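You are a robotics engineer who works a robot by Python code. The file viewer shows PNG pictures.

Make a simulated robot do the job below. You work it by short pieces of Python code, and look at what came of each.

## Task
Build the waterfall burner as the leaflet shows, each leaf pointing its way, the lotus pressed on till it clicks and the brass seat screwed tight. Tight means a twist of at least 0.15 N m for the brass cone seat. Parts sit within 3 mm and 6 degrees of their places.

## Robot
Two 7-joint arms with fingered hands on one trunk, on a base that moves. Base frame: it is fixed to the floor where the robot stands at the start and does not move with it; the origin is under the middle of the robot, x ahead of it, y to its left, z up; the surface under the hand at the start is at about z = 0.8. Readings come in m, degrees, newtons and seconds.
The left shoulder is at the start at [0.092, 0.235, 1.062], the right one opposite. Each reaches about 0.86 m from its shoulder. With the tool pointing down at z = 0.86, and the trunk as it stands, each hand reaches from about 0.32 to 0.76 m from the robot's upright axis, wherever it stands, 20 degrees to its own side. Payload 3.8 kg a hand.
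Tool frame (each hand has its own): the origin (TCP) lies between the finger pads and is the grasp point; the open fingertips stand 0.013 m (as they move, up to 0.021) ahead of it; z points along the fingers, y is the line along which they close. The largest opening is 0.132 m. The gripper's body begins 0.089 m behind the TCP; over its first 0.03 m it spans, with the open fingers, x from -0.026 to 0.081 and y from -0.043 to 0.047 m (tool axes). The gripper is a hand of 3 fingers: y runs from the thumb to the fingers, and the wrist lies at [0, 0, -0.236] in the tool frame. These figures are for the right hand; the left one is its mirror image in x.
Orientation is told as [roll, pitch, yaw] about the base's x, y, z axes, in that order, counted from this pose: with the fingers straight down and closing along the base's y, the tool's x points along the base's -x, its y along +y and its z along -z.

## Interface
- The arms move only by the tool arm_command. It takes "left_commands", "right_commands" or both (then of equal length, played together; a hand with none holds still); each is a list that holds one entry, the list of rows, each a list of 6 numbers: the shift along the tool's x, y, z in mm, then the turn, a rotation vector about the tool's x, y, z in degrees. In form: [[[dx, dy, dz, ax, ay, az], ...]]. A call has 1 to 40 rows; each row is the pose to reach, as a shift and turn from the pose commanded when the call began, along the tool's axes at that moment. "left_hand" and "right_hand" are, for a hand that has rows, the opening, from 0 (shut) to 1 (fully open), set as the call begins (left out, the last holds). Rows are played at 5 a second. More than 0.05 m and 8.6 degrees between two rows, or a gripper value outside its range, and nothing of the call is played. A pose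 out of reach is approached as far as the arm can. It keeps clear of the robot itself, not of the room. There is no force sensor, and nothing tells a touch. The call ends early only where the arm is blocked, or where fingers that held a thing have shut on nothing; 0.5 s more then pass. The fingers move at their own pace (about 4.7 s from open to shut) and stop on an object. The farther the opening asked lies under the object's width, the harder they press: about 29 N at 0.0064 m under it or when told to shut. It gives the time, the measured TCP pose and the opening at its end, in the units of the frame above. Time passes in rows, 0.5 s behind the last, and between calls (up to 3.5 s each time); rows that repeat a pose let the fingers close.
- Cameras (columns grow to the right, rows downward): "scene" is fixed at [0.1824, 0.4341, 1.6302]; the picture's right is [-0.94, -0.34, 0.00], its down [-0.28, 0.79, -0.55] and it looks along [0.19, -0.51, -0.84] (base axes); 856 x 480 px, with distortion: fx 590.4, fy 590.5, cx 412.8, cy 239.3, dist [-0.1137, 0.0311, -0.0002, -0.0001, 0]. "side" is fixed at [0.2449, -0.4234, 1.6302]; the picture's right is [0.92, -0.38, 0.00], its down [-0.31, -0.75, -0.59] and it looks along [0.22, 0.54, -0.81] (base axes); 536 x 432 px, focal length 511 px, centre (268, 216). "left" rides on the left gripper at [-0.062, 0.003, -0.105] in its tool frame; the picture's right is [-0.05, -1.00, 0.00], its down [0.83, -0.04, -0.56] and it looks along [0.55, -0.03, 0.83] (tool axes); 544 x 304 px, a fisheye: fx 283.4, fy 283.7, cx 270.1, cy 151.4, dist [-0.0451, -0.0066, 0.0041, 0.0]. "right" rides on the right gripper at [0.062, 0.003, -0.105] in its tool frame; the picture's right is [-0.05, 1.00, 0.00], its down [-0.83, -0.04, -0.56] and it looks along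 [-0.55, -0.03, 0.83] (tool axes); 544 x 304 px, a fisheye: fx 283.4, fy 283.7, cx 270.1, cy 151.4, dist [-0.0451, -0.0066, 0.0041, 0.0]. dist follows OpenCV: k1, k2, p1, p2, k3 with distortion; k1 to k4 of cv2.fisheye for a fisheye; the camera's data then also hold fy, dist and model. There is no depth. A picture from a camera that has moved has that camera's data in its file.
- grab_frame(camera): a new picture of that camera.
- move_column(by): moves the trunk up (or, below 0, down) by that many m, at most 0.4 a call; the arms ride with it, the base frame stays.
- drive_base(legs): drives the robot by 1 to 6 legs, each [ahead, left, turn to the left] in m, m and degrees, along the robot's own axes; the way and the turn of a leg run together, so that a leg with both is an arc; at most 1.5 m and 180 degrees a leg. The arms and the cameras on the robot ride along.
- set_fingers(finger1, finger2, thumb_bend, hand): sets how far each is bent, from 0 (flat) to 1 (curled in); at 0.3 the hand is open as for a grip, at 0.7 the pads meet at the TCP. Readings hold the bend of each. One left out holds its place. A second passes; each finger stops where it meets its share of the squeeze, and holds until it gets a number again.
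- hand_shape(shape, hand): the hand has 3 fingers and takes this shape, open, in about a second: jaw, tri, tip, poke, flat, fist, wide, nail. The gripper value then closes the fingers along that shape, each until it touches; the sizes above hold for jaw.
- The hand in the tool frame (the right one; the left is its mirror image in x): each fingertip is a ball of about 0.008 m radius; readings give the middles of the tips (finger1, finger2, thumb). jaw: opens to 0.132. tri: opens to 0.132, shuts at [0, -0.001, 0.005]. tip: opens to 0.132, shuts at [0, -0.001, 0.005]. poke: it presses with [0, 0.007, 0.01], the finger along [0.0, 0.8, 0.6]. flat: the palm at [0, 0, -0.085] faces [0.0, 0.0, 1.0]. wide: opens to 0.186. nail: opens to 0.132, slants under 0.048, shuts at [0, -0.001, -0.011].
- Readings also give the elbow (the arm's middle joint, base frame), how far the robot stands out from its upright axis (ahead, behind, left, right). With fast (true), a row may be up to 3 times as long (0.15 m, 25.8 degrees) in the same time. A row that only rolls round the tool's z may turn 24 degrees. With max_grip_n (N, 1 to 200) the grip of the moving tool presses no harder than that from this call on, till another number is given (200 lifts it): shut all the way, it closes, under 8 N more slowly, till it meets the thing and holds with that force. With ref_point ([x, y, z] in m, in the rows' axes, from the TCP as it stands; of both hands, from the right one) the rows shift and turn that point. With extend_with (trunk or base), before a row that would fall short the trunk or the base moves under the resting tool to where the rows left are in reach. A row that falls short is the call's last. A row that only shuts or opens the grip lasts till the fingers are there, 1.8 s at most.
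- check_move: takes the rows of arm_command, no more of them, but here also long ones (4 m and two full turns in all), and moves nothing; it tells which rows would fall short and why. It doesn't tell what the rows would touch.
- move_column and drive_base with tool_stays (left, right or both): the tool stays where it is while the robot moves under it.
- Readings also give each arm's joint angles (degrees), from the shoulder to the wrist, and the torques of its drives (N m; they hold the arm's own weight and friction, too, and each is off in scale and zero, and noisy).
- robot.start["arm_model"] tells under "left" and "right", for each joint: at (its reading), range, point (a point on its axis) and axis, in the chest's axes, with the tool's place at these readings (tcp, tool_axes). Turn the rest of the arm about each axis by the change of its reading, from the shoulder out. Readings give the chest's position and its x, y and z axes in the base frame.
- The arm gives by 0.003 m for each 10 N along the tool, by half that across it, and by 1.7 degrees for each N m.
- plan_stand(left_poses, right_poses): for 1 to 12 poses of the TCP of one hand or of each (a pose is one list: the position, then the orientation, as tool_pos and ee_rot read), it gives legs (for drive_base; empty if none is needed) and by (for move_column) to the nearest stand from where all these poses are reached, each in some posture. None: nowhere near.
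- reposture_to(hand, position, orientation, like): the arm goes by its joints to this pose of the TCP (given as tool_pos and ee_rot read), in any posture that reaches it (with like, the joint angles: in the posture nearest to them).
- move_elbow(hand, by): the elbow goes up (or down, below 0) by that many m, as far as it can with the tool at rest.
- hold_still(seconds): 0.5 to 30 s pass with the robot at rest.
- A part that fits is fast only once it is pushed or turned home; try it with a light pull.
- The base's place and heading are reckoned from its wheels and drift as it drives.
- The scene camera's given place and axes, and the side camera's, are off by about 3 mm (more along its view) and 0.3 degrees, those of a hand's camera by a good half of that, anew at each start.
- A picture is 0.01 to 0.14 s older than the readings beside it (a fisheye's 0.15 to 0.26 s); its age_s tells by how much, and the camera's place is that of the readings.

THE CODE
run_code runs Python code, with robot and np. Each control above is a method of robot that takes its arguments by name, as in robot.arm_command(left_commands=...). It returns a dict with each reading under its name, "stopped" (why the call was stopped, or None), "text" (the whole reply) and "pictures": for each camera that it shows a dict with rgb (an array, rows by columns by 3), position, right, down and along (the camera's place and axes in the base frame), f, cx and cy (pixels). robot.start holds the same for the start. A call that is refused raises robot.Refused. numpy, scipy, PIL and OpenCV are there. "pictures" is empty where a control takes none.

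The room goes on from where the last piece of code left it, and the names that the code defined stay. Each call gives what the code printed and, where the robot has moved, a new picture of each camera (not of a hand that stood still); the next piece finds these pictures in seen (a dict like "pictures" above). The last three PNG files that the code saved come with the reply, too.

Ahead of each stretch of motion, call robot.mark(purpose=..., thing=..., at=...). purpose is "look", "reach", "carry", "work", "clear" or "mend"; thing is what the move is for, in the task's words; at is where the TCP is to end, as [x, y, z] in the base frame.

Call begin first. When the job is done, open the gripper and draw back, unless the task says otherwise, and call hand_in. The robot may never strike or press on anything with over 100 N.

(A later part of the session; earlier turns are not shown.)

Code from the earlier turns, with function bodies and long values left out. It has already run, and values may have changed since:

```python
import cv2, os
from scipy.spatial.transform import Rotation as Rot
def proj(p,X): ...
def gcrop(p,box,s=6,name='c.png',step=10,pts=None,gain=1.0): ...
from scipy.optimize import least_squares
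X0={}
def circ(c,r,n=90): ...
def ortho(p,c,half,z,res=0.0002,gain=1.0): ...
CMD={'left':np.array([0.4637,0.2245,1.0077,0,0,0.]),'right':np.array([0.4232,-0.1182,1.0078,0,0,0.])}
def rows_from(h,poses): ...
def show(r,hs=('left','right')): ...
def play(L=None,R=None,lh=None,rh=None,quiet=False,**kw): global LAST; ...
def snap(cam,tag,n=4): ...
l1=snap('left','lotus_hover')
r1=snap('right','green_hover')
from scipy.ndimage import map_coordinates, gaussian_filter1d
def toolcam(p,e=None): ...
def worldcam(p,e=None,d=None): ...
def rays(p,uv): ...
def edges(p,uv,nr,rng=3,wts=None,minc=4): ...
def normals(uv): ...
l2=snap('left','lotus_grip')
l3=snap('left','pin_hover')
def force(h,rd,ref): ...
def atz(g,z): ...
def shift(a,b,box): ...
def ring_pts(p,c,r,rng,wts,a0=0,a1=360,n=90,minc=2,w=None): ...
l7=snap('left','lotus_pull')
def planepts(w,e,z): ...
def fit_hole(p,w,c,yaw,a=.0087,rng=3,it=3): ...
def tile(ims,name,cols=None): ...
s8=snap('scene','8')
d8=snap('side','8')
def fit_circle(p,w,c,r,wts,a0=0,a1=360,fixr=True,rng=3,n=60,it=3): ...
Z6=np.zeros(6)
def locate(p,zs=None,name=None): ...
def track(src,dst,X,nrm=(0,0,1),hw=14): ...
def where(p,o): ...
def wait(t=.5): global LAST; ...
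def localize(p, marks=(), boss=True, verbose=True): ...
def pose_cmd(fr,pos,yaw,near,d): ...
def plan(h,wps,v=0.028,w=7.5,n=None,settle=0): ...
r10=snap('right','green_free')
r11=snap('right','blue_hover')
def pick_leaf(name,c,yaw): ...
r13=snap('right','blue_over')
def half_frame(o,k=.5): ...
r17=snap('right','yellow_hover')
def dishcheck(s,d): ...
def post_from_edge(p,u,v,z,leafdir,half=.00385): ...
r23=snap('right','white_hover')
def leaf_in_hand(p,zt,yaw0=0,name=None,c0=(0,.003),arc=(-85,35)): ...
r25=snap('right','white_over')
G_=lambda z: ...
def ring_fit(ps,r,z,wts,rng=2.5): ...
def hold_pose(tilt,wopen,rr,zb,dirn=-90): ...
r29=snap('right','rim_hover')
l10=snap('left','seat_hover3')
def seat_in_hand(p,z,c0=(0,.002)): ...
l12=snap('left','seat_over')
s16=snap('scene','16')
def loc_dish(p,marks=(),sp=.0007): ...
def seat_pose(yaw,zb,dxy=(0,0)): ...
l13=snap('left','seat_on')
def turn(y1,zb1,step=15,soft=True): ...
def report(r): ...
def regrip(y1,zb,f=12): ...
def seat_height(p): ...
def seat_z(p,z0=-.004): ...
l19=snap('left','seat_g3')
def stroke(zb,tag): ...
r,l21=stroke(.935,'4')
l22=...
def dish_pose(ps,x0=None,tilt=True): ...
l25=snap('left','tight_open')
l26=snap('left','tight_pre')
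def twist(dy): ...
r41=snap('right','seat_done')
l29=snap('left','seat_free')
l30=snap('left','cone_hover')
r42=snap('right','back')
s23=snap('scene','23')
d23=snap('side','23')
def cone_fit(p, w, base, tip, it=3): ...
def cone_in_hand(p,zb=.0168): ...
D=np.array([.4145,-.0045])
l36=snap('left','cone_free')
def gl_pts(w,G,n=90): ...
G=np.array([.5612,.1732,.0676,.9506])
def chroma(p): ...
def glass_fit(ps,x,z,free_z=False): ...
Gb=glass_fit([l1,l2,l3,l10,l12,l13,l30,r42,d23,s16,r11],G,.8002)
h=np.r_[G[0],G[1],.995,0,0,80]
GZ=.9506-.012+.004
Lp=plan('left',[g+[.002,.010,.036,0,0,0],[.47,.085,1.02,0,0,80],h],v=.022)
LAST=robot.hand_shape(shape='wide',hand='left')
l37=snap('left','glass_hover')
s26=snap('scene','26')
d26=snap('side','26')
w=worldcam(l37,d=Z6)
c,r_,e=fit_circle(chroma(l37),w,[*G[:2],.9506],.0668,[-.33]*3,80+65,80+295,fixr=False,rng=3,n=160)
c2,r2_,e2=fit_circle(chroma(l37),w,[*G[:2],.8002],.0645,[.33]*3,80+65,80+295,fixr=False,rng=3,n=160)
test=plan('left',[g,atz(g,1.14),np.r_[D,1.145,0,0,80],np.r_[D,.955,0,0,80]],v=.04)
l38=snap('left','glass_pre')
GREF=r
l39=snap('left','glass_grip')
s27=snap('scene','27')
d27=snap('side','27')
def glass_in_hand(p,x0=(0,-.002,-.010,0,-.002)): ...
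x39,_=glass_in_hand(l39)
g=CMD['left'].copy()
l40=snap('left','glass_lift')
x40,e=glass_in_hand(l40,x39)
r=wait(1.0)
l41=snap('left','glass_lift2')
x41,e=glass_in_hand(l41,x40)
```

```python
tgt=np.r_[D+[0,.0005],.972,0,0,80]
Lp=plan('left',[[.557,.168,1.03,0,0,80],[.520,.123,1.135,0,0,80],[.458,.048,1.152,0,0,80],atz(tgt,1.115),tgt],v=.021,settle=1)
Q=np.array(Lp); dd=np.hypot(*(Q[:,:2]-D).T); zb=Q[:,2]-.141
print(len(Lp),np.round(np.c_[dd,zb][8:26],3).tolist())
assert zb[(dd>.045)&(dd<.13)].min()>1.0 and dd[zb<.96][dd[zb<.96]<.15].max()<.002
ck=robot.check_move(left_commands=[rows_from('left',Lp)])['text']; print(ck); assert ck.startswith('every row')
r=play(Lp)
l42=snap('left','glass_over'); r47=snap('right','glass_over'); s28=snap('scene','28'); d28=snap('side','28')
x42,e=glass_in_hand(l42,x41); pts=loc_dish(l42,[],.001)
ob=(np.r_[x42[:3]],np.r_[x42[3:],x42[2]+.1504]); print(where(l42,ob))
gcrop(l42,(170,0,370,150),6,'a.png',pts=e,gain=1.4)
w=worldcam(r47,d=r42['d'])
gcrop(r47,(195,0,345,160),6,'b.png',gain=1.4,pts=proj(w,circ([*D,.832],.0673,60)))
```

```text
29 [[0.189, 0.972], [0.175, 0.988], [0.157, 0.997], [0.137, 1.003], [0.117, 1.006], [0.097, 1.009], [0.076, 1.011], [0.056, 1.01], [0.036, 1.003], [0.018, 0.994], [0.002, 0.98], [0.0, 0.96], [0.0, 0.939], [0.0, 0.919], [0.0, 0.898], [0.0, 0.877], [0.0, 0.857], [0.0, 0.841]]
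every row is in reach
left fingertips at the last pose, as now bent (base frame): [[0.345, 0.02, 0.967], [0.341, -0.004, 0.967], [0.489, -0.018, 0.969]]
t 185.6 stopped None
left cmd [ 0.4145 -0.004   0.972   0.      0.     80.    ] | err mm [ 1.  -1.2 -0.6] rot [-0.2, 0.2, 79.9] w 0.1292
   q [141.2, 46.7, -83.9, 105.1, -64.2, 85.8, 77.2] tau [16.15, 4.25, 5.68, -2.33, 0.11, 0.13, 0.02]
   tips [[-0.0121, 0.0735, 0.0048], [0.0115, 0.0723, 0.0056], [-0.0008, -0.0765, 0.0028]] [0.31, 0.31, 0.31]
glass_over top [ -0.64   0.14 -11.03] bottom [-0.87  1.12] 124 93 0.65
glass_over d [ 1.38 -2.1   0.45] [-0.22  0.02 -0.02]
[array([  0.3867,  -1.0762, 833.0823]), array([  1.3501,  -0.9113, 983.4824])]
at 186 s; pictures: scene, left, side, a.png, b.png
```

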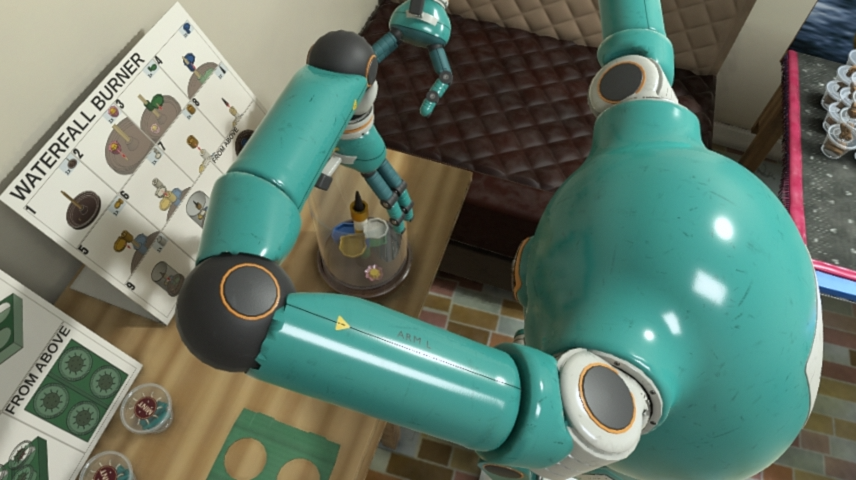

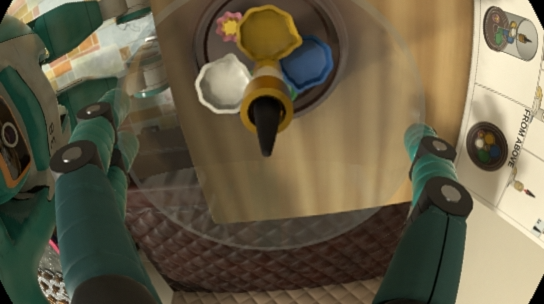

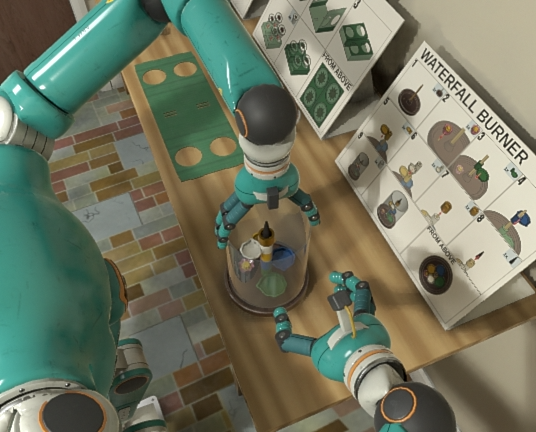

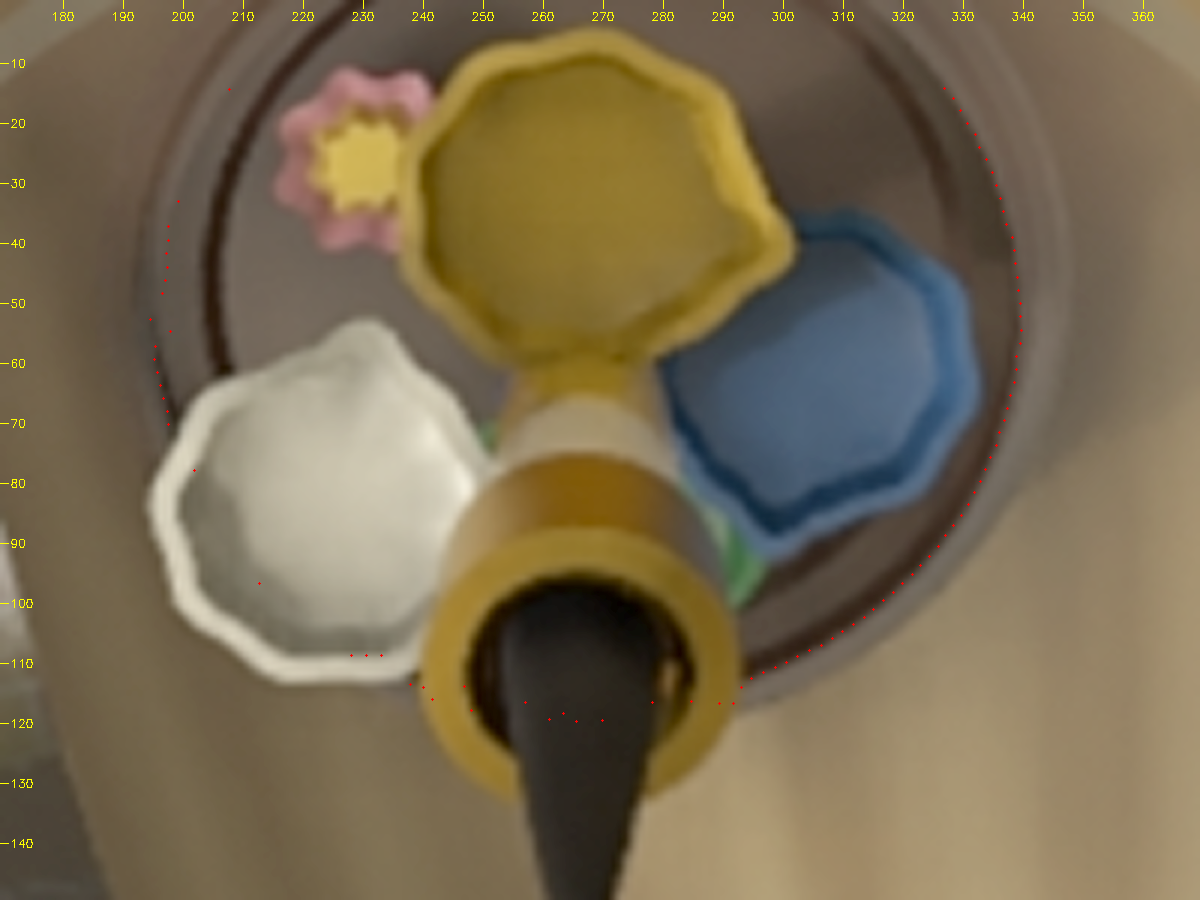

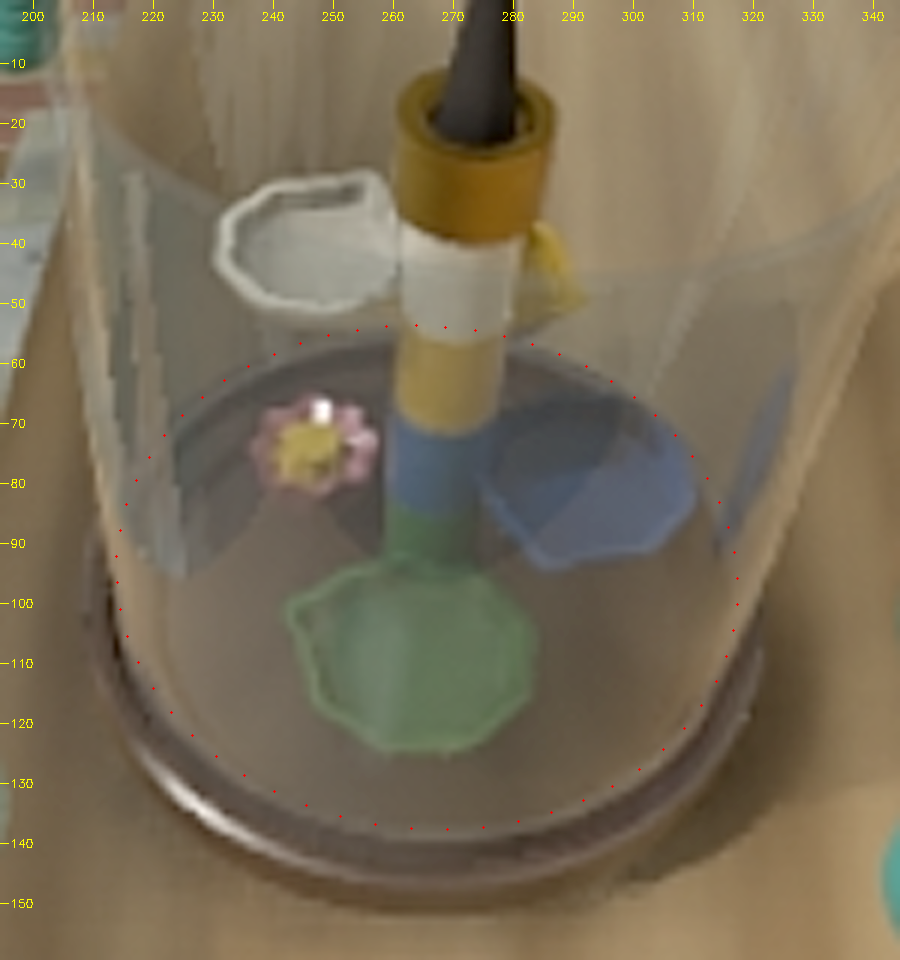

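```python
g=CMD['left']+[-.0005,.0016,0,0,0,0]
r=play([atz(g,z) for z in (.970,.9665,.963,.960,.958,.9563,.955,.9545)])
print(force('left',r,l42['rd']))
l43=snap('left','glass_down'); r48=snap('right','glass_down')
x43,e=glass_in_hand(l43,x42); pts=loc_dish(l43,[],.0015)
ob=(np.r_[x43[:3]],np.r_[x43[3:],x43[2]+.1504]); print(where(l43,ob))
print('dish',shift(r47,r48,(214,122,250,152)))
gcrop(r48,(195,0,345,160),6,'b.png',gain=1.4,pts=np.vstack([proj(w,circ([*D,z],.0673,60)) for z in (.816,.9664)]))
```

```text
t 187.3 stopped None
left cmd [ 0.414  -0.0024  0.9545  0.      0.     80.    ] | err mm [ 0.4 -1.4  2.1] rot [-0.4, 0.2, 79.9] w 0.1292
   q [140.5, 47.0, -85.5, 106.9, -65.4, 83.6, 77.9] tau [13.87, 2.36, 4.42, -1.02, 0.49, -0.02, -0.02]
   tips [[-0.0121, 0.0735, 0.0048], [0.0115, 0.0723, 0.0056], [-0.0008, -0.0765, 0.0028]] [0.31, 0.31, 0.31]
(array([-1.6, -0.8, -6.2]), array([-2.28, -1.89, -1.26,  1.31,  0.38, -0.15, -0.04]))
glass_down top [ -0.66  -0.04 -11.12] bottom [-0.47  0.59] 130 69 0.61
glass_down d [ 1.15 -1.9   2.36] [-0.15  0.01 -0.02]
[array([  0.1228,   0.4058, 817.5828]), array([  0.8032,   0.8694, 967.982 ])]
dish [0.06 0.12 0.96]
at 187 s; pictures: scene, left, side, b.png
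```

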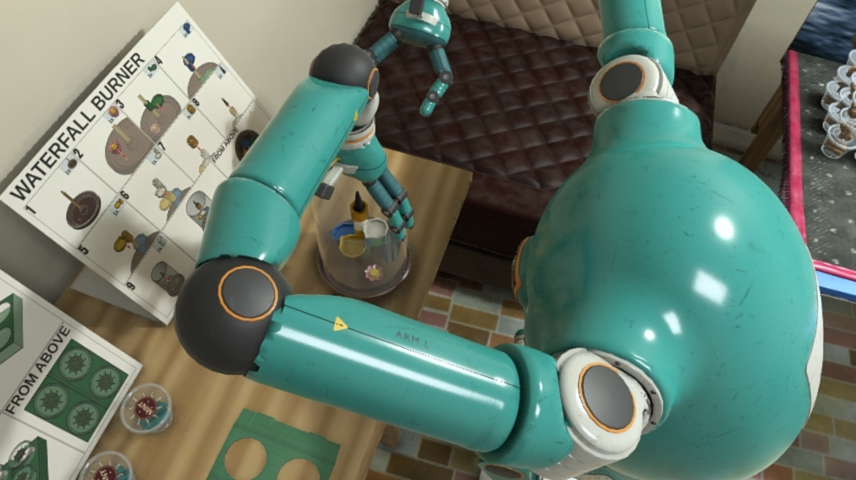

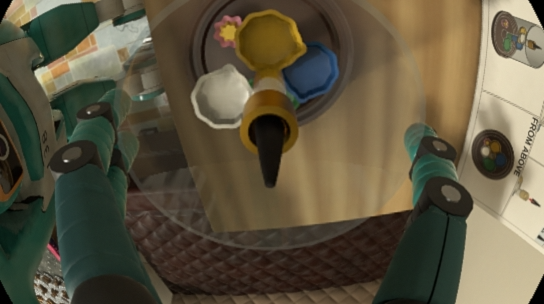

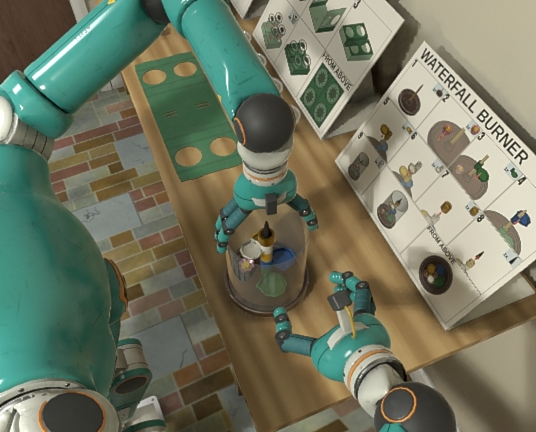

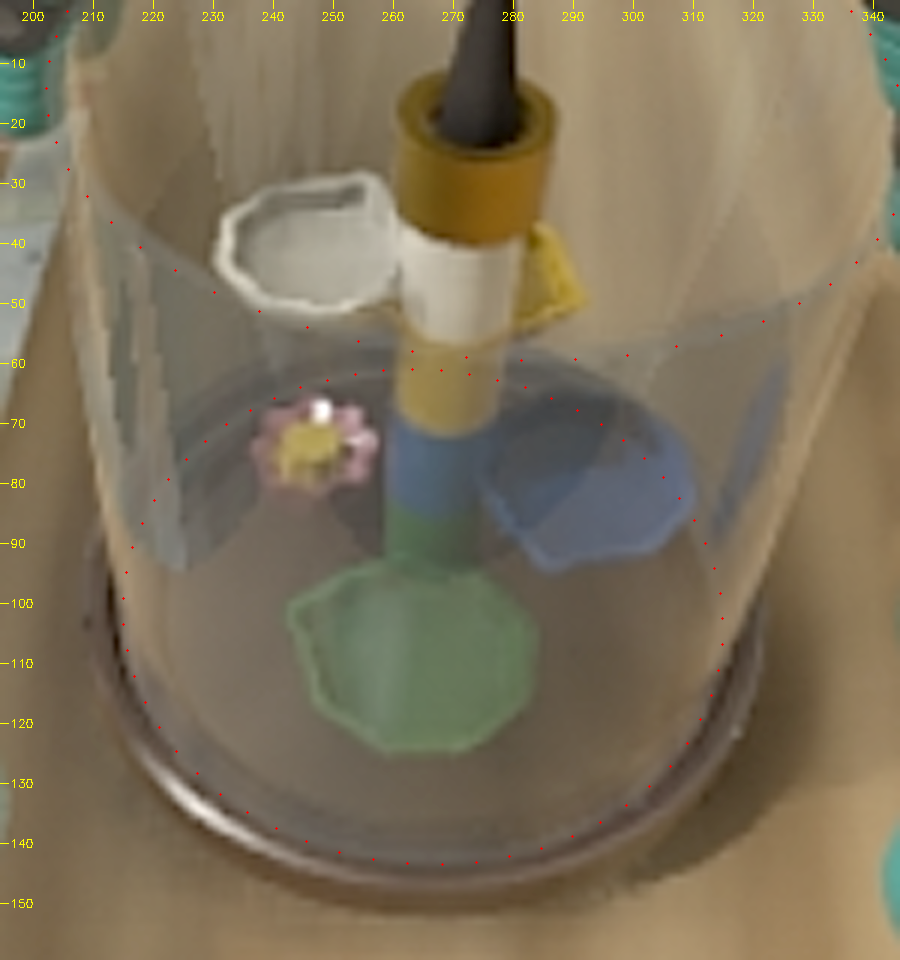

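```python
end=np.array([.44,.20,1.05,0,0,80])
robot.mark(purpose='clear',thing='glass tube',at=[float(v) for v in end[:3]])
r=play([CMD['left']],lh=.165/.186)
l44=snap('left','glass_free'); x44,e=glass_in_hand(l44,x43-[0,0,.001,0,0]); loc_dish(l44,[],.001)
print(where(l44,(np.r_[x44[:3]],np.r_[x44[3:],x44[2]+.1504])))
assert r['left_width']>.148
g=CMD['left'].copy()
r=play(plan('left',[atz(g,1.01),[.42,.05,1.045,0,0,80],end],settle=1))
l45=snap('left','end'); r49=snap('right','end'); s29=snap('scene','end'); d29=snap('side','end')
def fin(w): return np.vstack([proj(w,circ([*D,z],.0673,48)) for z in (.816,.9664)]+[proj(w,np.array([[*D,.987]]))])
tile([gcrop(s29,(295,160,425,310),5,None,gain=1.4,pts=fin(worldcam(s29))),gcrop(d29,(205,185,335,335),5,None,gain=1.3,pts=fin(worldcam(d29)))],'a.png')
gcrop(r49,(195,0,345,160),6,'b.png',gain=1.4,pts=fin(worldcam(r49,d=r42['d'])))
# leaflet's view from above beside the built burner
w=worldcam(r17); a_=np.arange(-.04,.04,.00016); X=X0['fa']-a_[:,None,None]*np.array([.4958,0,.8685])-a_[None,:,None]*np.array([0,1.,0]); uv=proj(w,X).astype(np.float32)
tile([np.clip(cv2.remap(r17['rgbf'],uv[...,0],uv[...,1],cv2.INTER_CUBIC),0,255).astype(np.uint8),ortho(l36,D,.085,.87,.00034,1.2) if False else ortho(worldcam(l36),D,.085,.87,.00034,1.2)],'c.png')
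```

```text
t 189.0 stopped None
left cmd [ 0.414  -0.0024  0.9545  0.      0.     80.    ] | err mm [ 0.4 -1.1  0.8] rot [-0.2, 0.2, 79.9] w 0.1665
   q [140.3, 46.9, -85.6, 106.9, -65.5, 83.5, 77.9] tau [15.3, 4.13, 5.17, -1.98, 0.03, 0.06, -0.02]
   tips [[-0.0122, 0.0911, -0.0052], [0.0117, 0.0902, -0.0048], [0.0, -0.0921, -0.0073]] [0.15, 0.15, 0.01]
glass_free top [ -0.78  -0.59 -13.27] bottom [-0.55 -0.14] 130 66 0.59
glass_free d [ 0.45 -1.89  0.14] [-0.15  0.03 -0.02]
[array([  0.1117,   0.3596, 817.5175]), array([  0.6812,   0.9133, 967.9163])]
t 192.2 stopped None
left cmd [ 0.44  0.2   1.05  0.    0.   80.  ] | err mm [-0.3 -0.1 -0.7] rot [-0.3, 0.2, 79.9] w 0.167
   q [142.3, 78.8, -81.1, 108.4, -59.8, 101.0, 53.1] tau [11.69, 0.55, 4.5, -1.8, -0.04, -0.01, -0.02]
   tips [[-0.0122, 0.0911, -0.0052], [0.0117, 0.0902, -0.0048], [0.0, -0.0921, -0.0073]] [0.15, 0.15, 0.01]
at 192 s; pictures: scene, left, side, a.png, b.png, c.png
```

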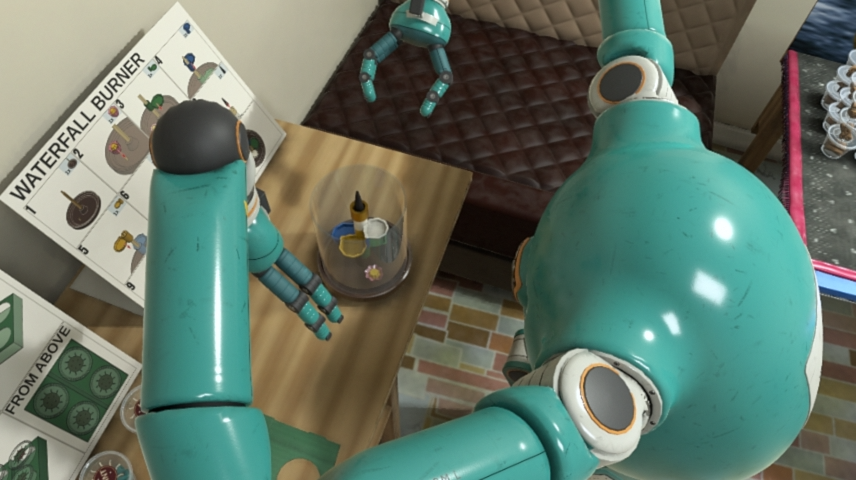

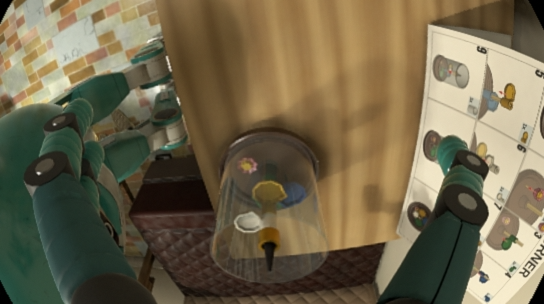

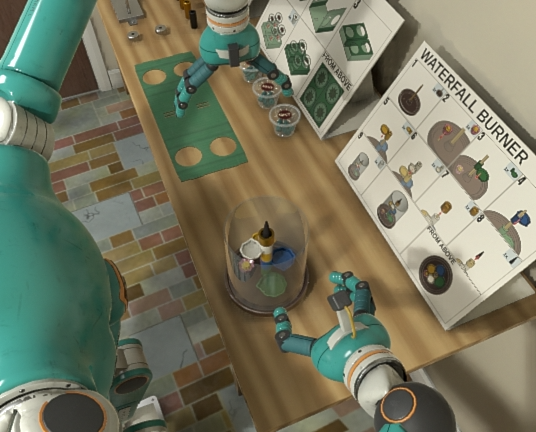

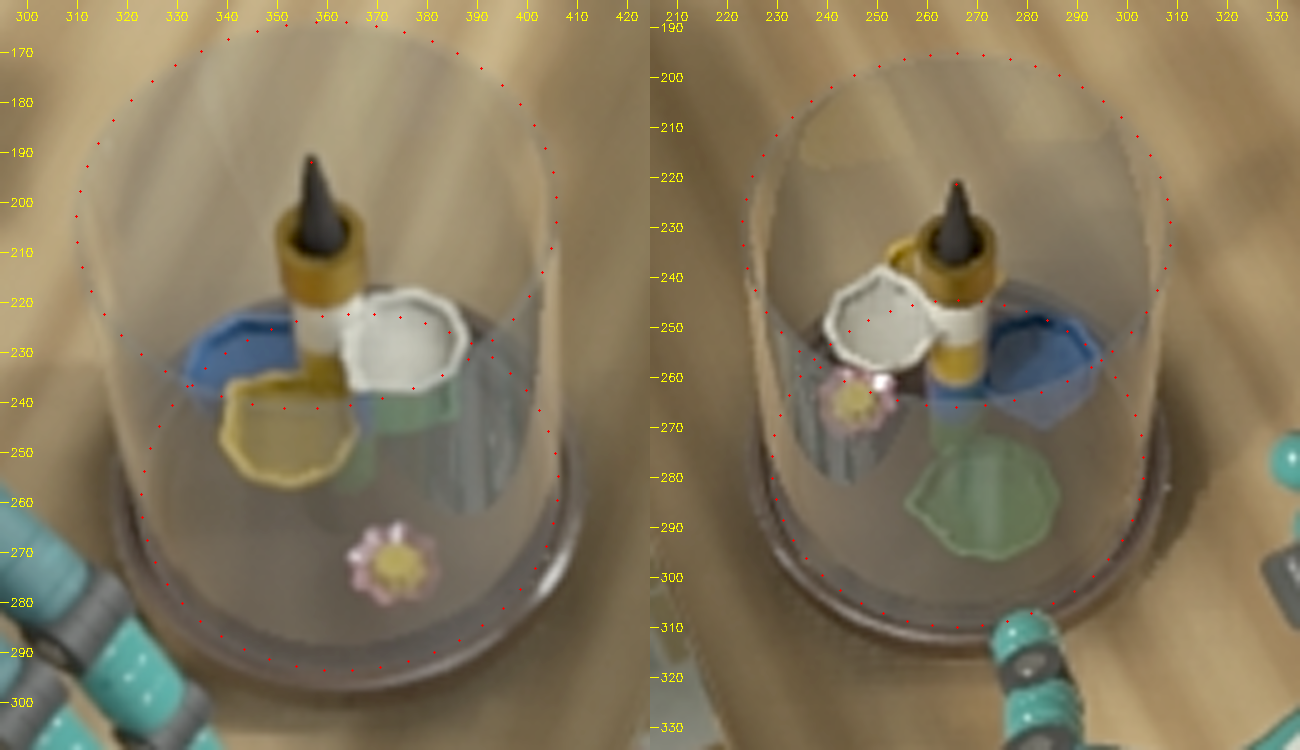

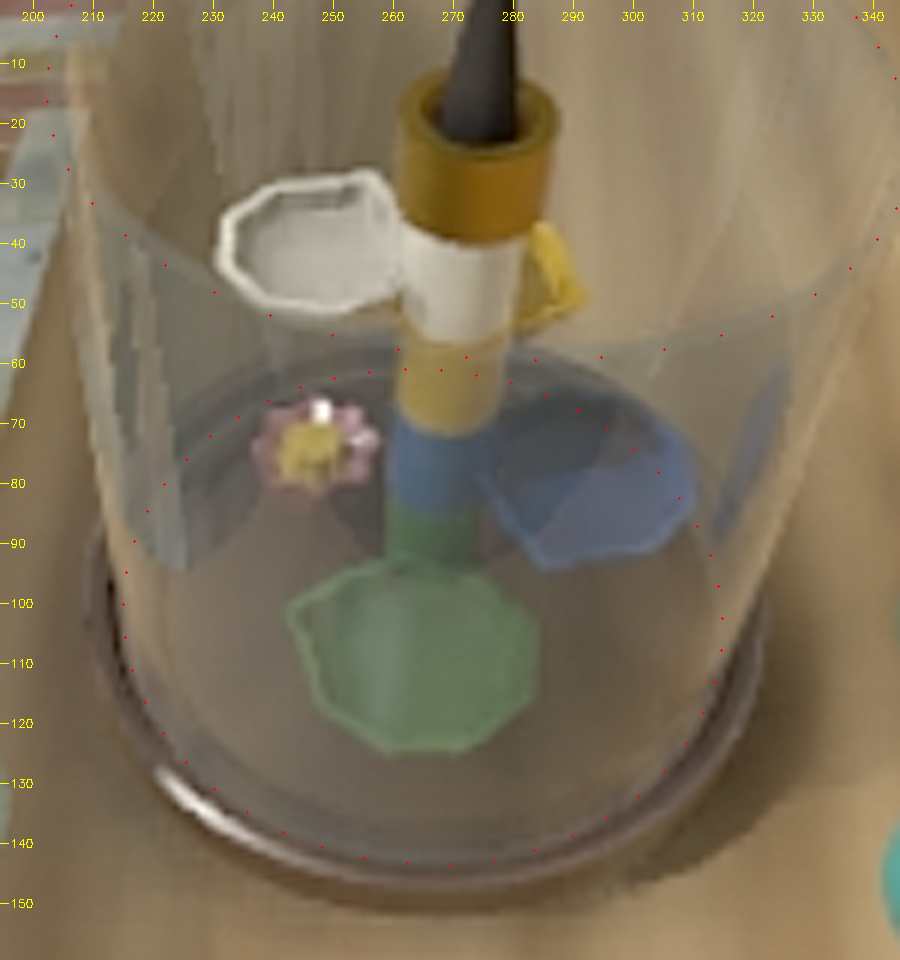

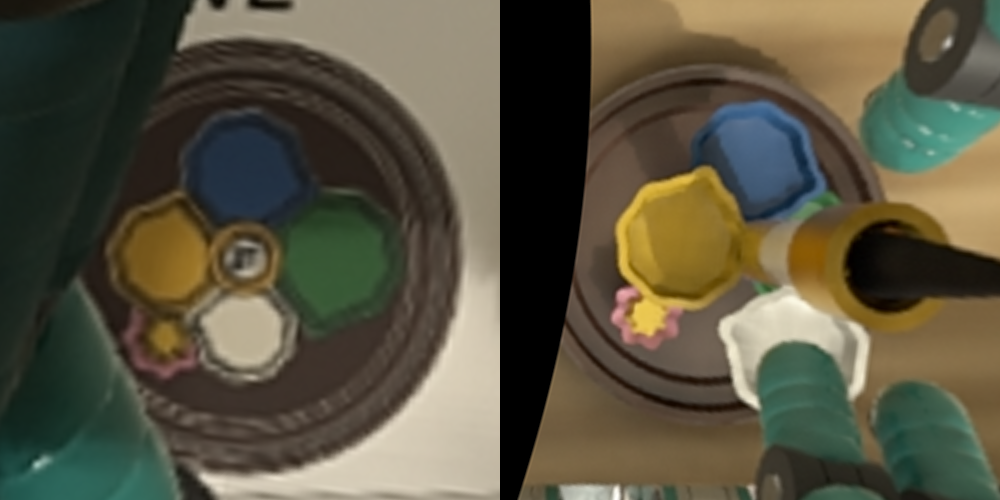

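```python
def lotus_c(p,w,z=.830):
    im=ortho(w,[.387,.024],.016,z,.0002).astype(float); m=(im[...,0]>im[...,2]*1.75)&(im[...,1]>im[...,0]*.72)&(im[...,0]>np.percentile(im[...,0],80))
    n,lab,st,ce=cv2.connectedComponentsWithStats(m.astype(np.uint8)); k=1+st[1:,4].argmax(); return np.array([.387+.016-(ce[k][1]+.5)*.0002,.024+.016-(ce[k][0]+.5)*.0002])
for nm,ps,Dc in (('before',(s8,d8),np.array([.4134,.0009])),('after',(s23,d23),np.array([.4146,-.0042]))):
    L=np.mean([lotus_c(p,worldcam(p)) for p in ps],0); print(nm,L,np.degrees(np.arctan2(*(L-Dc)[::-1])),np.linalg.norm(L-Dc))
def leafview(p,w,c,yaw,z,res=.00015):
    a=np.arange(.060,-.012,-res); b=np.arange(.032,-.032,-res); t=np.radians(yaw); u=np.array([np.cos(t),np.sin(t),0]); v=np.array([-u[1],u[0],0])
    X=np.r_[c[:2],z]+a[:,None,None]*u+b[None,:,None]*v; uv=proj(w,X).astype(np.float32)
    im=np.ascontiguousarray((255*np.clip(cv2.remap(p['rgbf'],uv[...,0],uv[...,1],cv2.INTER_CUBIC)/255,0,1)**(1/1.25)).astype(np.uint8))
    o=(int(.032/res),int(.060/res))
    for an in (-10,-5,0,5,10):
        s_,c_=np.sin(np.radians(an)),np.cos(np.radians(an))
        cv2.line(im,(int(o[0]-s_*.053/res),int(o[1]-c_*.053/res)) if an else o,(int(o[0]-s_*.059/res),int(o[1]-c_*.059/res)),(255,0,0),1)
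    return im
loc_dish(r41,[],.003); loc_dish(l25,[],.002); loc_dish(l29,[],.002)
ref=[(r1,worldcam(r1),X0['green'],-28.5),(r11,worldcam(r11,d=Z6),np.array([.5594,-.0436]),30),(r17,worldcam(r17,d=Z6),np.array([.5796,-.1729]),-5),(r23,worldcam(r23,d=Z6),np.array([.3642,-.1305]),.4)]
now=[(r41,-90),(l29,0),(l29,90),(l25,180)]; now2=[(r42,-90),(r42,0),(l36,90),(l44,180)]
ims=[leafview(p,w,c,y,.809) for p,w,c,y in ref]
for nw in (now,now2): ims+=[leafview(p,worldcam(p),D,y,.809+.0303+.026*i) for i,(p,y) in enumerate(nw)]
tile(ims,'a.png',4)
```

```text
before [0.3831 0.0273] 138.91582619813806 0.04023529375443093
after [0.386  0.0245] 134.88960447637433 0.040525531740015955
seat_done d [0.02 0.39 6.51] [0.13 0.26 0.05]
tight_open d [ 0.92 -0.19 -0.74] [-0.1  -0.05 -0.04]
seat_free d [ 1.08 -1.26  0.13] [-0.16  0.04 -0.01]
at 192 s; pictures: a.png
```

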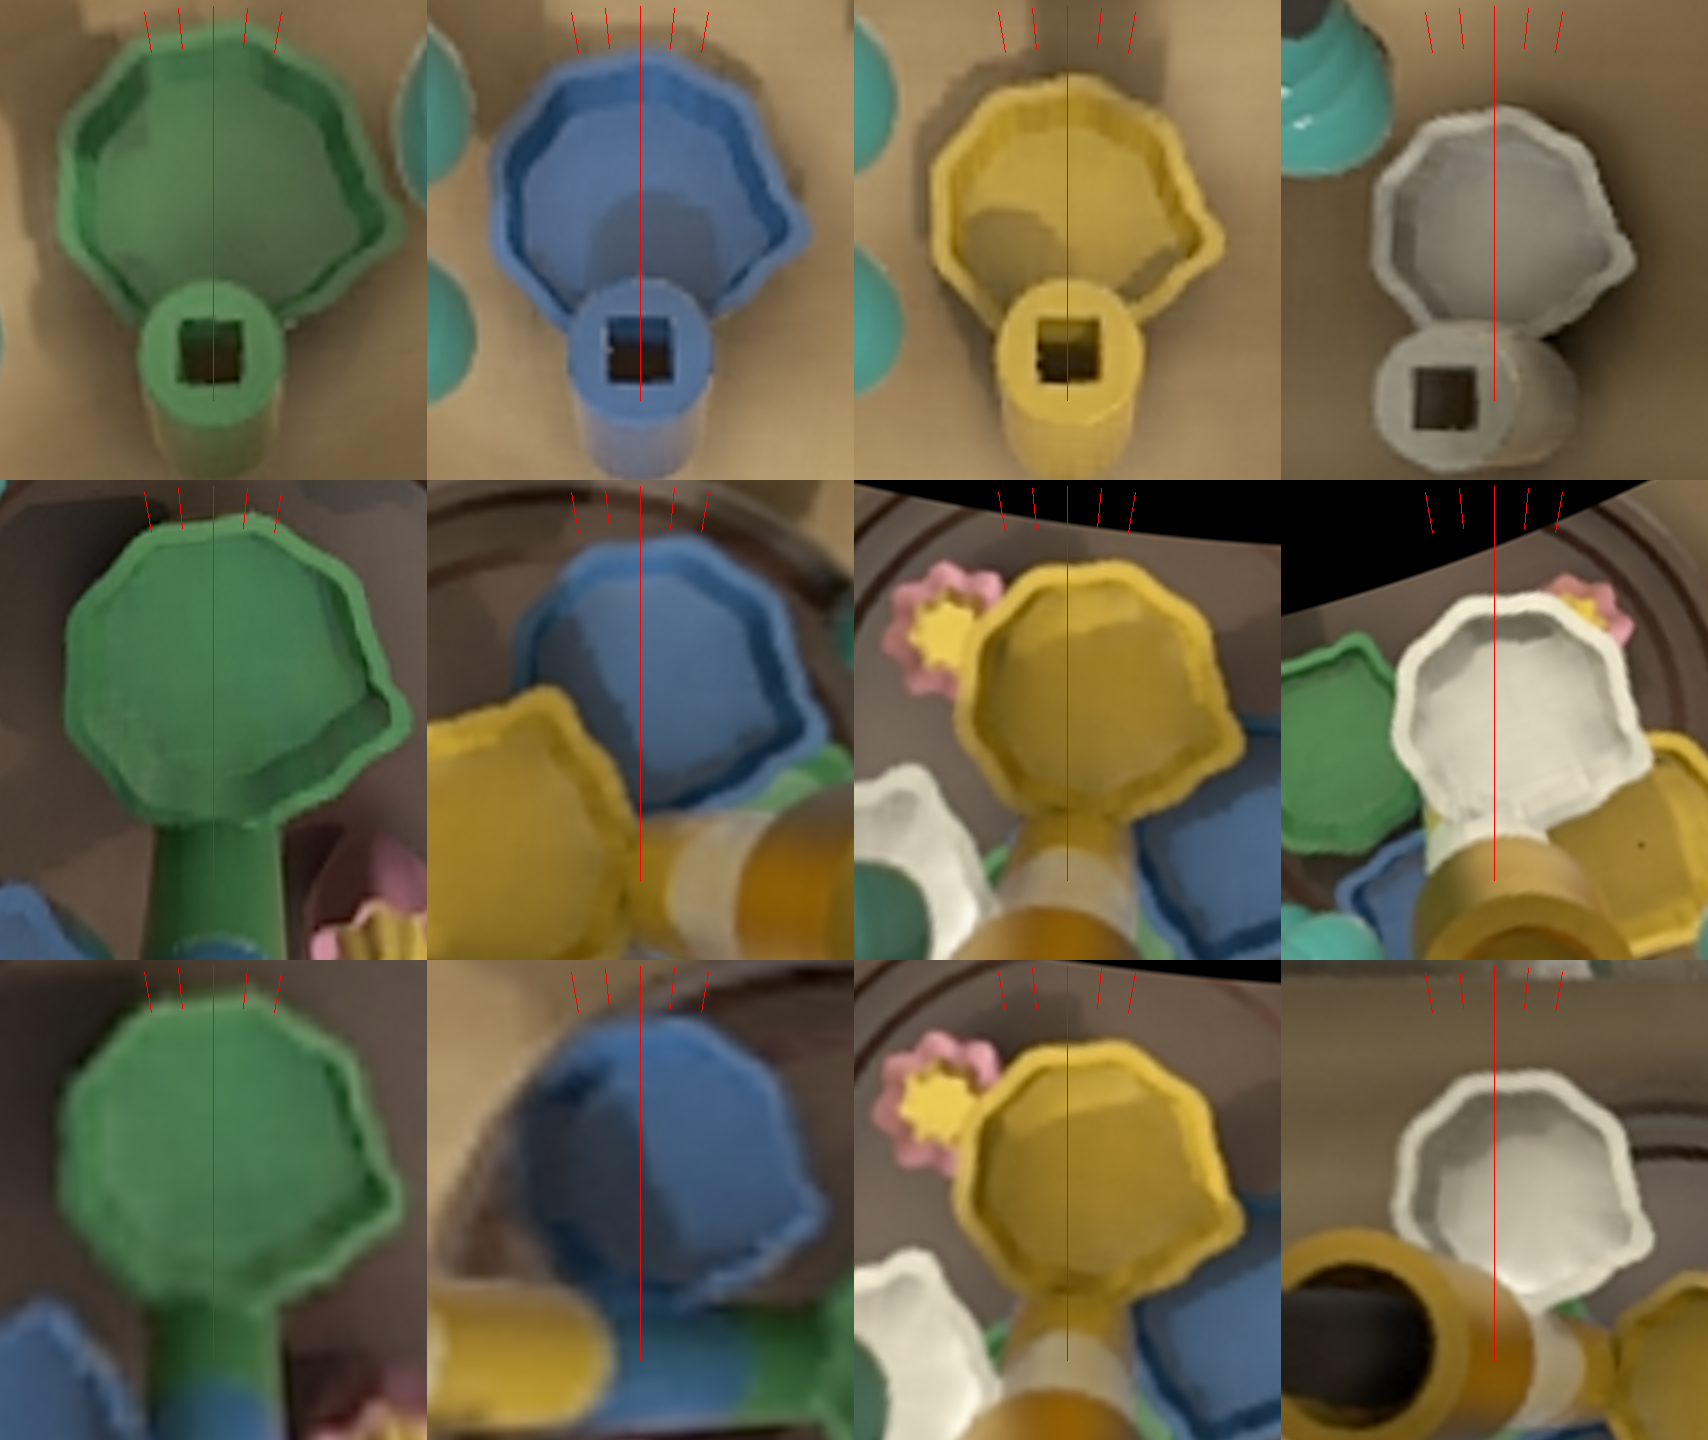

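```python
from scipy.optimize import minimize
LN=['green','blue','yellow','white']
def leafmask(f,k):
    R_,G_,B_=f[...,0]+1,f[...,1]+1,f[...,2]+1
    if k==0: return np.minimum(G_/R_-1.12,G_/B_-1.15)
    if k==1: return np.minimum(B_/R_-1.25,B_/G_-1.05)
    if k==2: return np.minimum((G_/B_-2.0)*.5,(G_/R_-.68)*6)
    return np.minimum((B_/R_-.68)*3,(G_/R_-.88)*8)
def rim_model(k,z=.809):
    p,w,c,yaw=ref[k]; L=[.0335,.031,.029,.0265][k]; R0=[.0235,.022,.020,.018][k]
    t=np.radians(np.arange(-130,131,2.5)); rr=np.arange(R0-.004,R0+.007,.00005); out=[]; Rz=Rot.from_euler('z',yaw,degrees=True).as_matrix()
    for a in t:
        Q=np.c_[L+rr*np.cos(a),rr*np.sin(a),0*rr]; uv=proj(w,Q@Rz.T+np.r_[c[:2],z])
        V=np.stack([map_coordinates(p['rgbf'][...,ch],[uv[:,1],uv[:,0]],order=1) for ch in range(3)],-1); m=leafmask(V,k); i=np.argmax(m<0)
        g=np.linalg.norm(gaussian_filter1d(V,6,axis=0,order=1),axis=1); lo=max(i-16,0); j=lo+g[lo:i+16].argmax()
        if i>0: out.append(Q[j])
    return np.array(out)
RM=[rim_model(k) for k in range(4)]
def leaf_angle(p,k,Dc,y0,w=None):
    w=w or worldcam(p); M=RM[k]; z=.809+.0303+.026*k; x=np.array([0,0,y0],float); base=90*(k-1)
    def pts(x): return M@Rot.from_euler('z',base+x[2],degrees=True).as_matrix().T+np.r_[Dc+x[:2]/1000,z]
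    for it in range(4):
        uv=proj(w,pts(x)); nr=normals(gaussian_filter1d(uv,1.5,axis=0)); nr*=np.sign(((uv-uv.mean(0))*nr).sum(1))[:,None]
        e,ok=edges(p,uv,nr,[4,2.5,1.5,1.5][it],None,4)
        def at(q): return leafmask(np.stack([map_coordinates(p['rgbf'][...,ch],[q[:,1],q[:,0]],order=1) for ch in range(3)],-1),k)
        ok&=(at(e-1.8*nr)>0)&(at(e+2.2*nr)<0)
        s=least_squares(lambda y:np.r_[((proj(w,pts(y))-e)*nr).sum(1)[ok]/.6,y[:2]/.5],x,loss='soft_l1'); x=s.x
    cen=pts(x).mean(0)[:2]-Dc; m0=M.mean(0); ac=(np.degrees(np.arctan2(cen[1],cen[0])-np.arctan2(m0[1],m0[0]))-base+180)%360-180
    return f'{LN[k]} {x[2]:.1f} (dir {ac:.1f}, hub {x[0]:.1f},{x[1]:.1f}, n{ok.sum()})'
def lotus_dir(p,Dc,w=None):
    w=w or worldcam(p); L=lotus_c(p,w,.831); return round(np.degrees(np.arctan2(*(L-Dc)[::-1]))-135,1),round(np.linalg.norm(L-Dc)*1000,1)
Dn=D.copy(); Do=np.array([.4133,.0006])
D=Do; loc_dish(r29,[],.002); loc_dish(r13,[],.002); loc_dish(r25,[],.002); D=Dn
for p,Dc,y0,ks in ((r13,Do,3,[0]),(r29,Do,3,[0,1]),(l12,Do,3,[2,3]),(l19,Do,3,[2,3]),(l21,Do,3,[2,3]),(l22,Do,3,[2,3]),(l25,Dn,-6,[0,2,3]),(l26,Dn,-6,[1,2]),(l29,Dn,-6,[1,2,3]),(l36,Dn,-6,[1,2,3]),(l42,Dn,-6,[1,2,3]),(l44,Dn,-6,[1,2,3]),(r41,Dn,-3,[0,1]),(r42,Dn,-4,[0,1,3])):
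    print(p['cam'],p['tag'],'lotus',lotus_dir(p,Dc),[leaf_angle(p,k,Dc,y0) for k in ks])
print(fit_hole(r10,worldcam(r10),[*Do,.856],3,.008)[1:3])
tile([ortho(worldcam(p),Dc+[-.0285,.0285],.02,.831,.0001,1.2) for p,Dc in ((r13,Do),(l12,Do),(l26,Dn),(l42,Dn),(r10,Do),(r29,Do),(r41,Dn),(l44,Dn))],'a.png',4)
```

```text
rim_hover d [ 0.95  0.53 -0.49] [ 0.   -0.05 -0.09]
blue_over d [ 1.85 -0.74 -1.07] [-0.05 -0.09 -0.01]
white_over d [-0.07  0.21  0.51] [-0.1  -0.03  0.  ]
right blue_over lotus (np.float64(4.5), np.float64(40.2)) ['green 3.3 (dir 3.3, hub -0.0,1.2, n105)']
right rim_hover lotus (np.float64(3.4), np.float64(40.7)) ['green 3.7 (dir 4.2, hub 0.3,1.6, n105)', 'blue 2.0 (dir 2.0, hub -1.1,-0.0, n75)']
left seat_over lotus (np.float64(4.4), np.float64(40.2)) ['yellow 1.1 (dir 0.3, hub 0.5,-0.8, n93)', 'white 1.9 (dir 2.4, hub 0.1,-0.3, n81)']
left seat_g3 lotus (np.float64(3.9), np.float64(39.9)) ['yellow 1.1 (dir 0.3, hub 0.5,-0.6, n95)', 'white 2.2 (dir 2.2, hub 0.1,0.0, n81)']
left seat_g4 lotus (np.float64(4.4), np.float64(40.0)) ['yellow 0.9 (dir -0.0, hub 0.6,-0.8, n90)', 'white 2.1 (dir 2.7, hub 0.3,-0.3, n81)']
left seat_g5 lotus (np.float64(4.1), np.float64(40.0)) ['yellow 1.2 (dir 0.6, hub 0.4,-0.8, n95)', 'white 2.1 (dir 2.9, hub 0.2,-0.4, n81)']
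left tight_open lotus (np.float64(1.6), np.float64(45.5)) ['green -1.2 (dir -0.4, hub 0.6,1.3, n104)', 'yellow -7.1 (dir -7.1, hub -0.0,-0.6, n69)', 'white -7.0 (dir -7.5, hub 0.4,0.2, n84)']
left tight_pre lotus (np.float64(-0.6), np.float64(41.4)) ['blue -3.4 (dir -2.6, hub -1.4,0.6, n66)', 'yellow -6.2 (dir -6.0, hub -0.0,1.0, n100)']
left seat_free lotus (np.float64(-3.2), np.float64(38.6)) ['blue -5.5 (dir -5.9, hub -0.9,-0.2, n90)', 'yellow -7.5 (dir -7.7, hub 0.1,-0.5, n93)', 'white -8.5 (dir -8.9, hub 0.2,0.2, n58)']
left cone_free lotus (np.float64(-1.6), np.float64(38.4)) ['blue -5.5 (dir -6.1, hub -1.0,-0.2, n90)', 'yellow -7.1 (dir -7.4, hub 0.1,-0.6, n93)', 'white -8.3 (dir -8.3, hub -0.0,0.0, n69)']
left glass_over lotus (np.float64(0.4), np.float64(39.2)) ['blue -4.6 (dir -5.6, hub -1.1,-0.6, n86)', 'yellow -7.2 (dir -7.5, hub 0.1,-0.5, n86)', 'white -8.6 (dir -8.8, hub 0.1,0.1, n103)']
left glass_free lotus (np.float64(1.4), np.float64(38.8)) ['blue -5.1 (dir -5.8, hub -0.9,-0.4, n90)', 'yellow -7.0 (dir -7.5, hub 0.2,-0.6, n86)', 'white -8.2 (dir -8.0, hub 0.0,-0.1, n99)']
right seat_done lotus (np.float64(1.3), np.float64(40.2)) ['green -1.5 (dir -2.0, hub -0.2,1.7, n105)', 'blue -5.2 (dir -4.2, hub -1.8,0.8, n73)']
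right back lotus (np.float64(-0.0), np.float64(40.6)) ['green -2.0 (dir -1.4, hub 0.5,1.5, n94)', 'blue -5.6 (dir -5.3, hub -1.0,0.3, n90)', 'white -8.9 (dir -9.6, hub -0.1,0.4, n104)']
(np.float64(2.0887222025321104), np.float64(0.009425286750226818))
at 192 s; pictures: a.png
```

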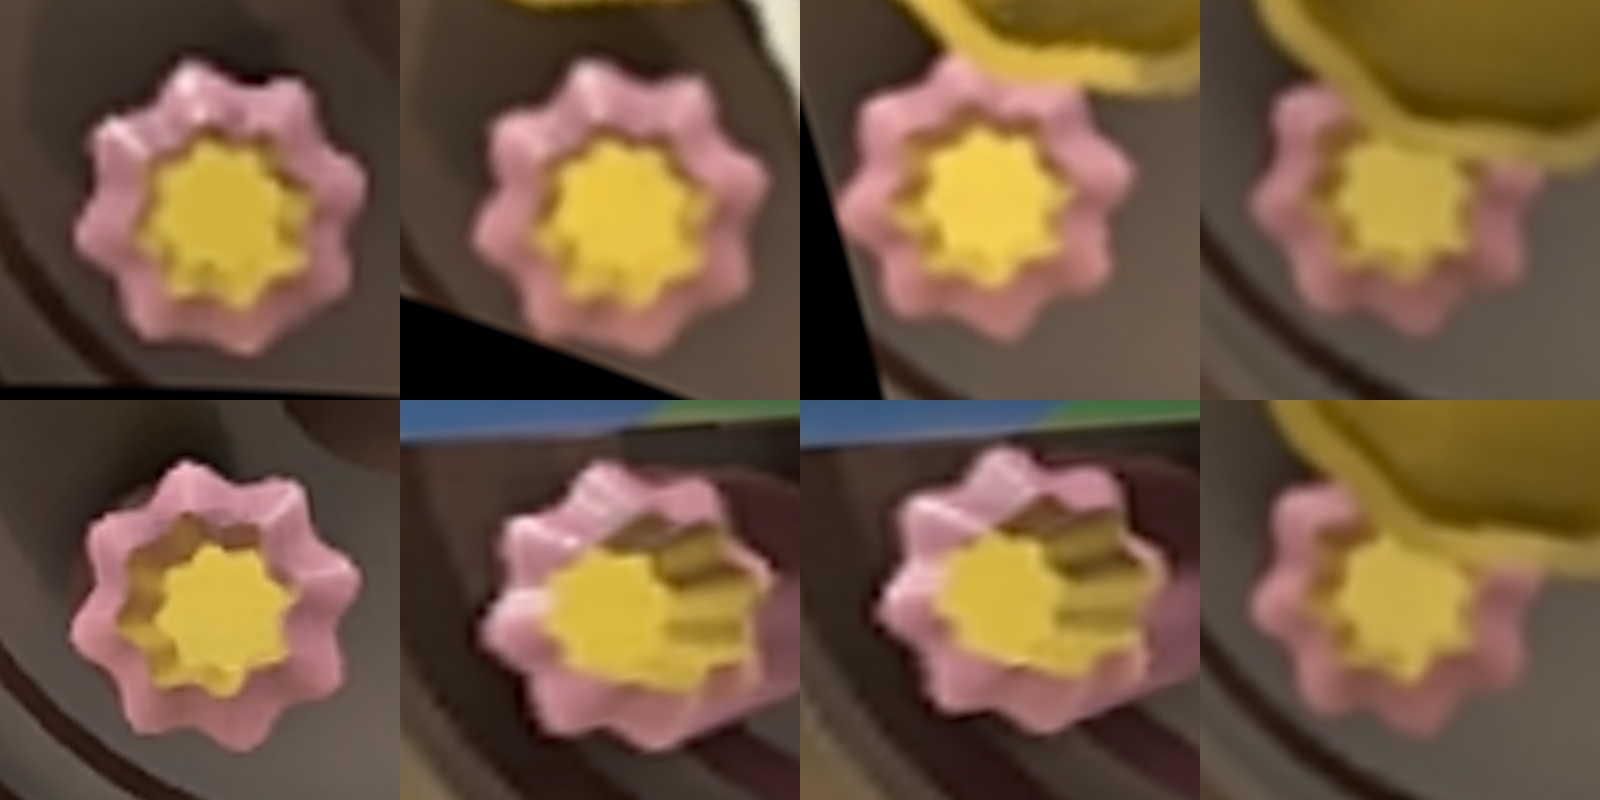

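```python
def vedge(p,u,v0,v1,u1,rng=1.5):
    uv=np.c_[np.linspace(u,u1,30),np.linspace(v0,v1,30)]; e,ok=edges(p,uv,np.tile([1.,0],(30,1)),rng,None,1); d=rays(worldcam(p),e[ok]); return np.median(np.degrees(np.arctan2(d[:,1],d[:,0]))),e[ok]
def post_yaw(p,az,Dc,ids):
    w=worldcam(p); L=np.linalg.norm(Dc-w['position'][:2])
    def f(x):
        c=L*np.array([np.cos(np.radians(x[0])),np.sin(np.radians(x[0]))]); t=np.radians(x[1]+np.array(ids)); Q=c+x[2]/1000/np.sqrt(2)*np.c_[np.cos(t),np.sin(t)]
        return np.degrees(np.arctan2(Q[:,1],Q[:,0]))-az
    return least_squares(f,[np.mean(az),3,7.8]).x
a=[vedge(r10,267.2,200,268,268.4),vedge(r10,270,200,268,272.2),vedge(r10,293.4,200,268,302)]; print('r10',post_yaw(r10,np.array([x[0] for x in a]),Do,[225,135,45]))
b=[vedge(l3,249,220,280,245.3),vedge(l3,260.3,220,280,258.7),vedge(l3,271.2,220,280,272)]; print('l3',post_yaw(l3,np.array([x[0] for x in b]),Do,[225,135,45]))
c=[vedge(l7,250.3,215,290,246),vedge(l7,261.3,215,290,259.5),vedge(l7,272,215,290,273.3)]; print('l7',post_yaw(l7,np.array([x[0] for x in c]),Do,[225,135,45]))
# dish turn: the lotus's place before and after, seen from the same poses
def lot_ref(pa,Da,pb,Db,z=.829):
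    A=dict(rgbf=ortho(worldcam(pa),Da+[-.0285,.0285],.024,z,.0003).astype(np.float32)); B=dict(rgbf=ortho(worldcam(pb),Db+[-.0285,.0285],.024,z,.0003).astype(np.float32))
    s=shift(A,B,(38,38,128,128)); dx,dy=-s[1]*.3,-s[0]*.3; return round(np.degrees((-dx*.68-dy*.73)/40),2),round(-dx*.73+dy*.68,2),s[2]
print('turn',lot_ref(r29,Do,r41,Dn),lot_ref(s8,np.array([.4134,.0009]),s23,np.array([.4146,-.0042])),lot_ref(d8,np.array([.4134,.0009]),d23,np.array([.4146,-.0042])),lot_ref(r25,Do,l42,Dn),lot_ref(r25,Do,l36,Dn))
for p in (s23,d23,s29,d29): print(p['cam'],[leaf_angle(p,k,np.array([.4146,-.0042]),-6) for k in range(4)])
tile([gcrop(r10,(255,190,315,304),6,None,pts=np.vstack([x[1] for x in a])),gcrop(l3,(230,190,290,304),6,None,pts=np.vstack([x[1] for x in b])),gcrop(l7,(230,190,290,304),6,None,pts=np.vstack([x[1] for x in c]))],'a.png')
```

```text
r10 [-76.3158   3.5162   7.9607]
l3 [-42.6605   0.3383   7.7388]
l7 [-42.3594   1.0303   7.7443]
turn (np.float64(-2.34), np.float64(-0.77), np.float64(0.94)) (np.float64(-3.03), np.float64(0.39), np.float64(0.87)) (np.float64(-3.61), np.float64(0.22), np.float64(0.72)) (np.float64(-3.91), np.float64(0.33), np.float64(0.89)) (np.float64(-3.71), np.float64(-0.26), np.float64(0.89))
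scene ['green -3.4 (dir -3.1, hub 0.2,0.7, n18)', 'blue -2.5 (dir -2.5, hub -2.2,0.1, n65)', 'yellow -6.8 (dir -6.8, hub 0.0,0.0, n82)', 'white -9.1 (dir -8.6, hub -0.5,-0.2, n52)']
side ['green -1.5 (dir -1.3, hub 0.2,0.7, n94)', 'blue -6.2 (dir -7.1, hub -1.1,-0.5, n103)', 'yellow -9.6 (dir -17.1, hub 5.6,2.6, n47)', 'white -7.9 (dir -7.7, hub -0.3,-0.1, n88)']
scene ['green 2.1 (dir 2.8, hub 0.3,3.7, n18)', 'blue -3.2 (dir -1.6, hub -2.2,1.1, n58)', 'yellow -7.8 (dir -7.8, hub -0.0,0.0, n7)', 'white -8.1 (dir -7.7, hub 0.1,-0.2, n44)']
side ['green -1.3 (dir -1.2, hub 0.1,0.9, n79)', 'blue -8.4 (dir -9.3, hub -2.4,-0.2, n59)', 'yellow -17.4 (dir -17.4, hub 0.6,1.8, n42)', 'white -7.9 (dir -7.9, hub -0.3,0.0, n80)']
at 192 s; pictures: a.png
```

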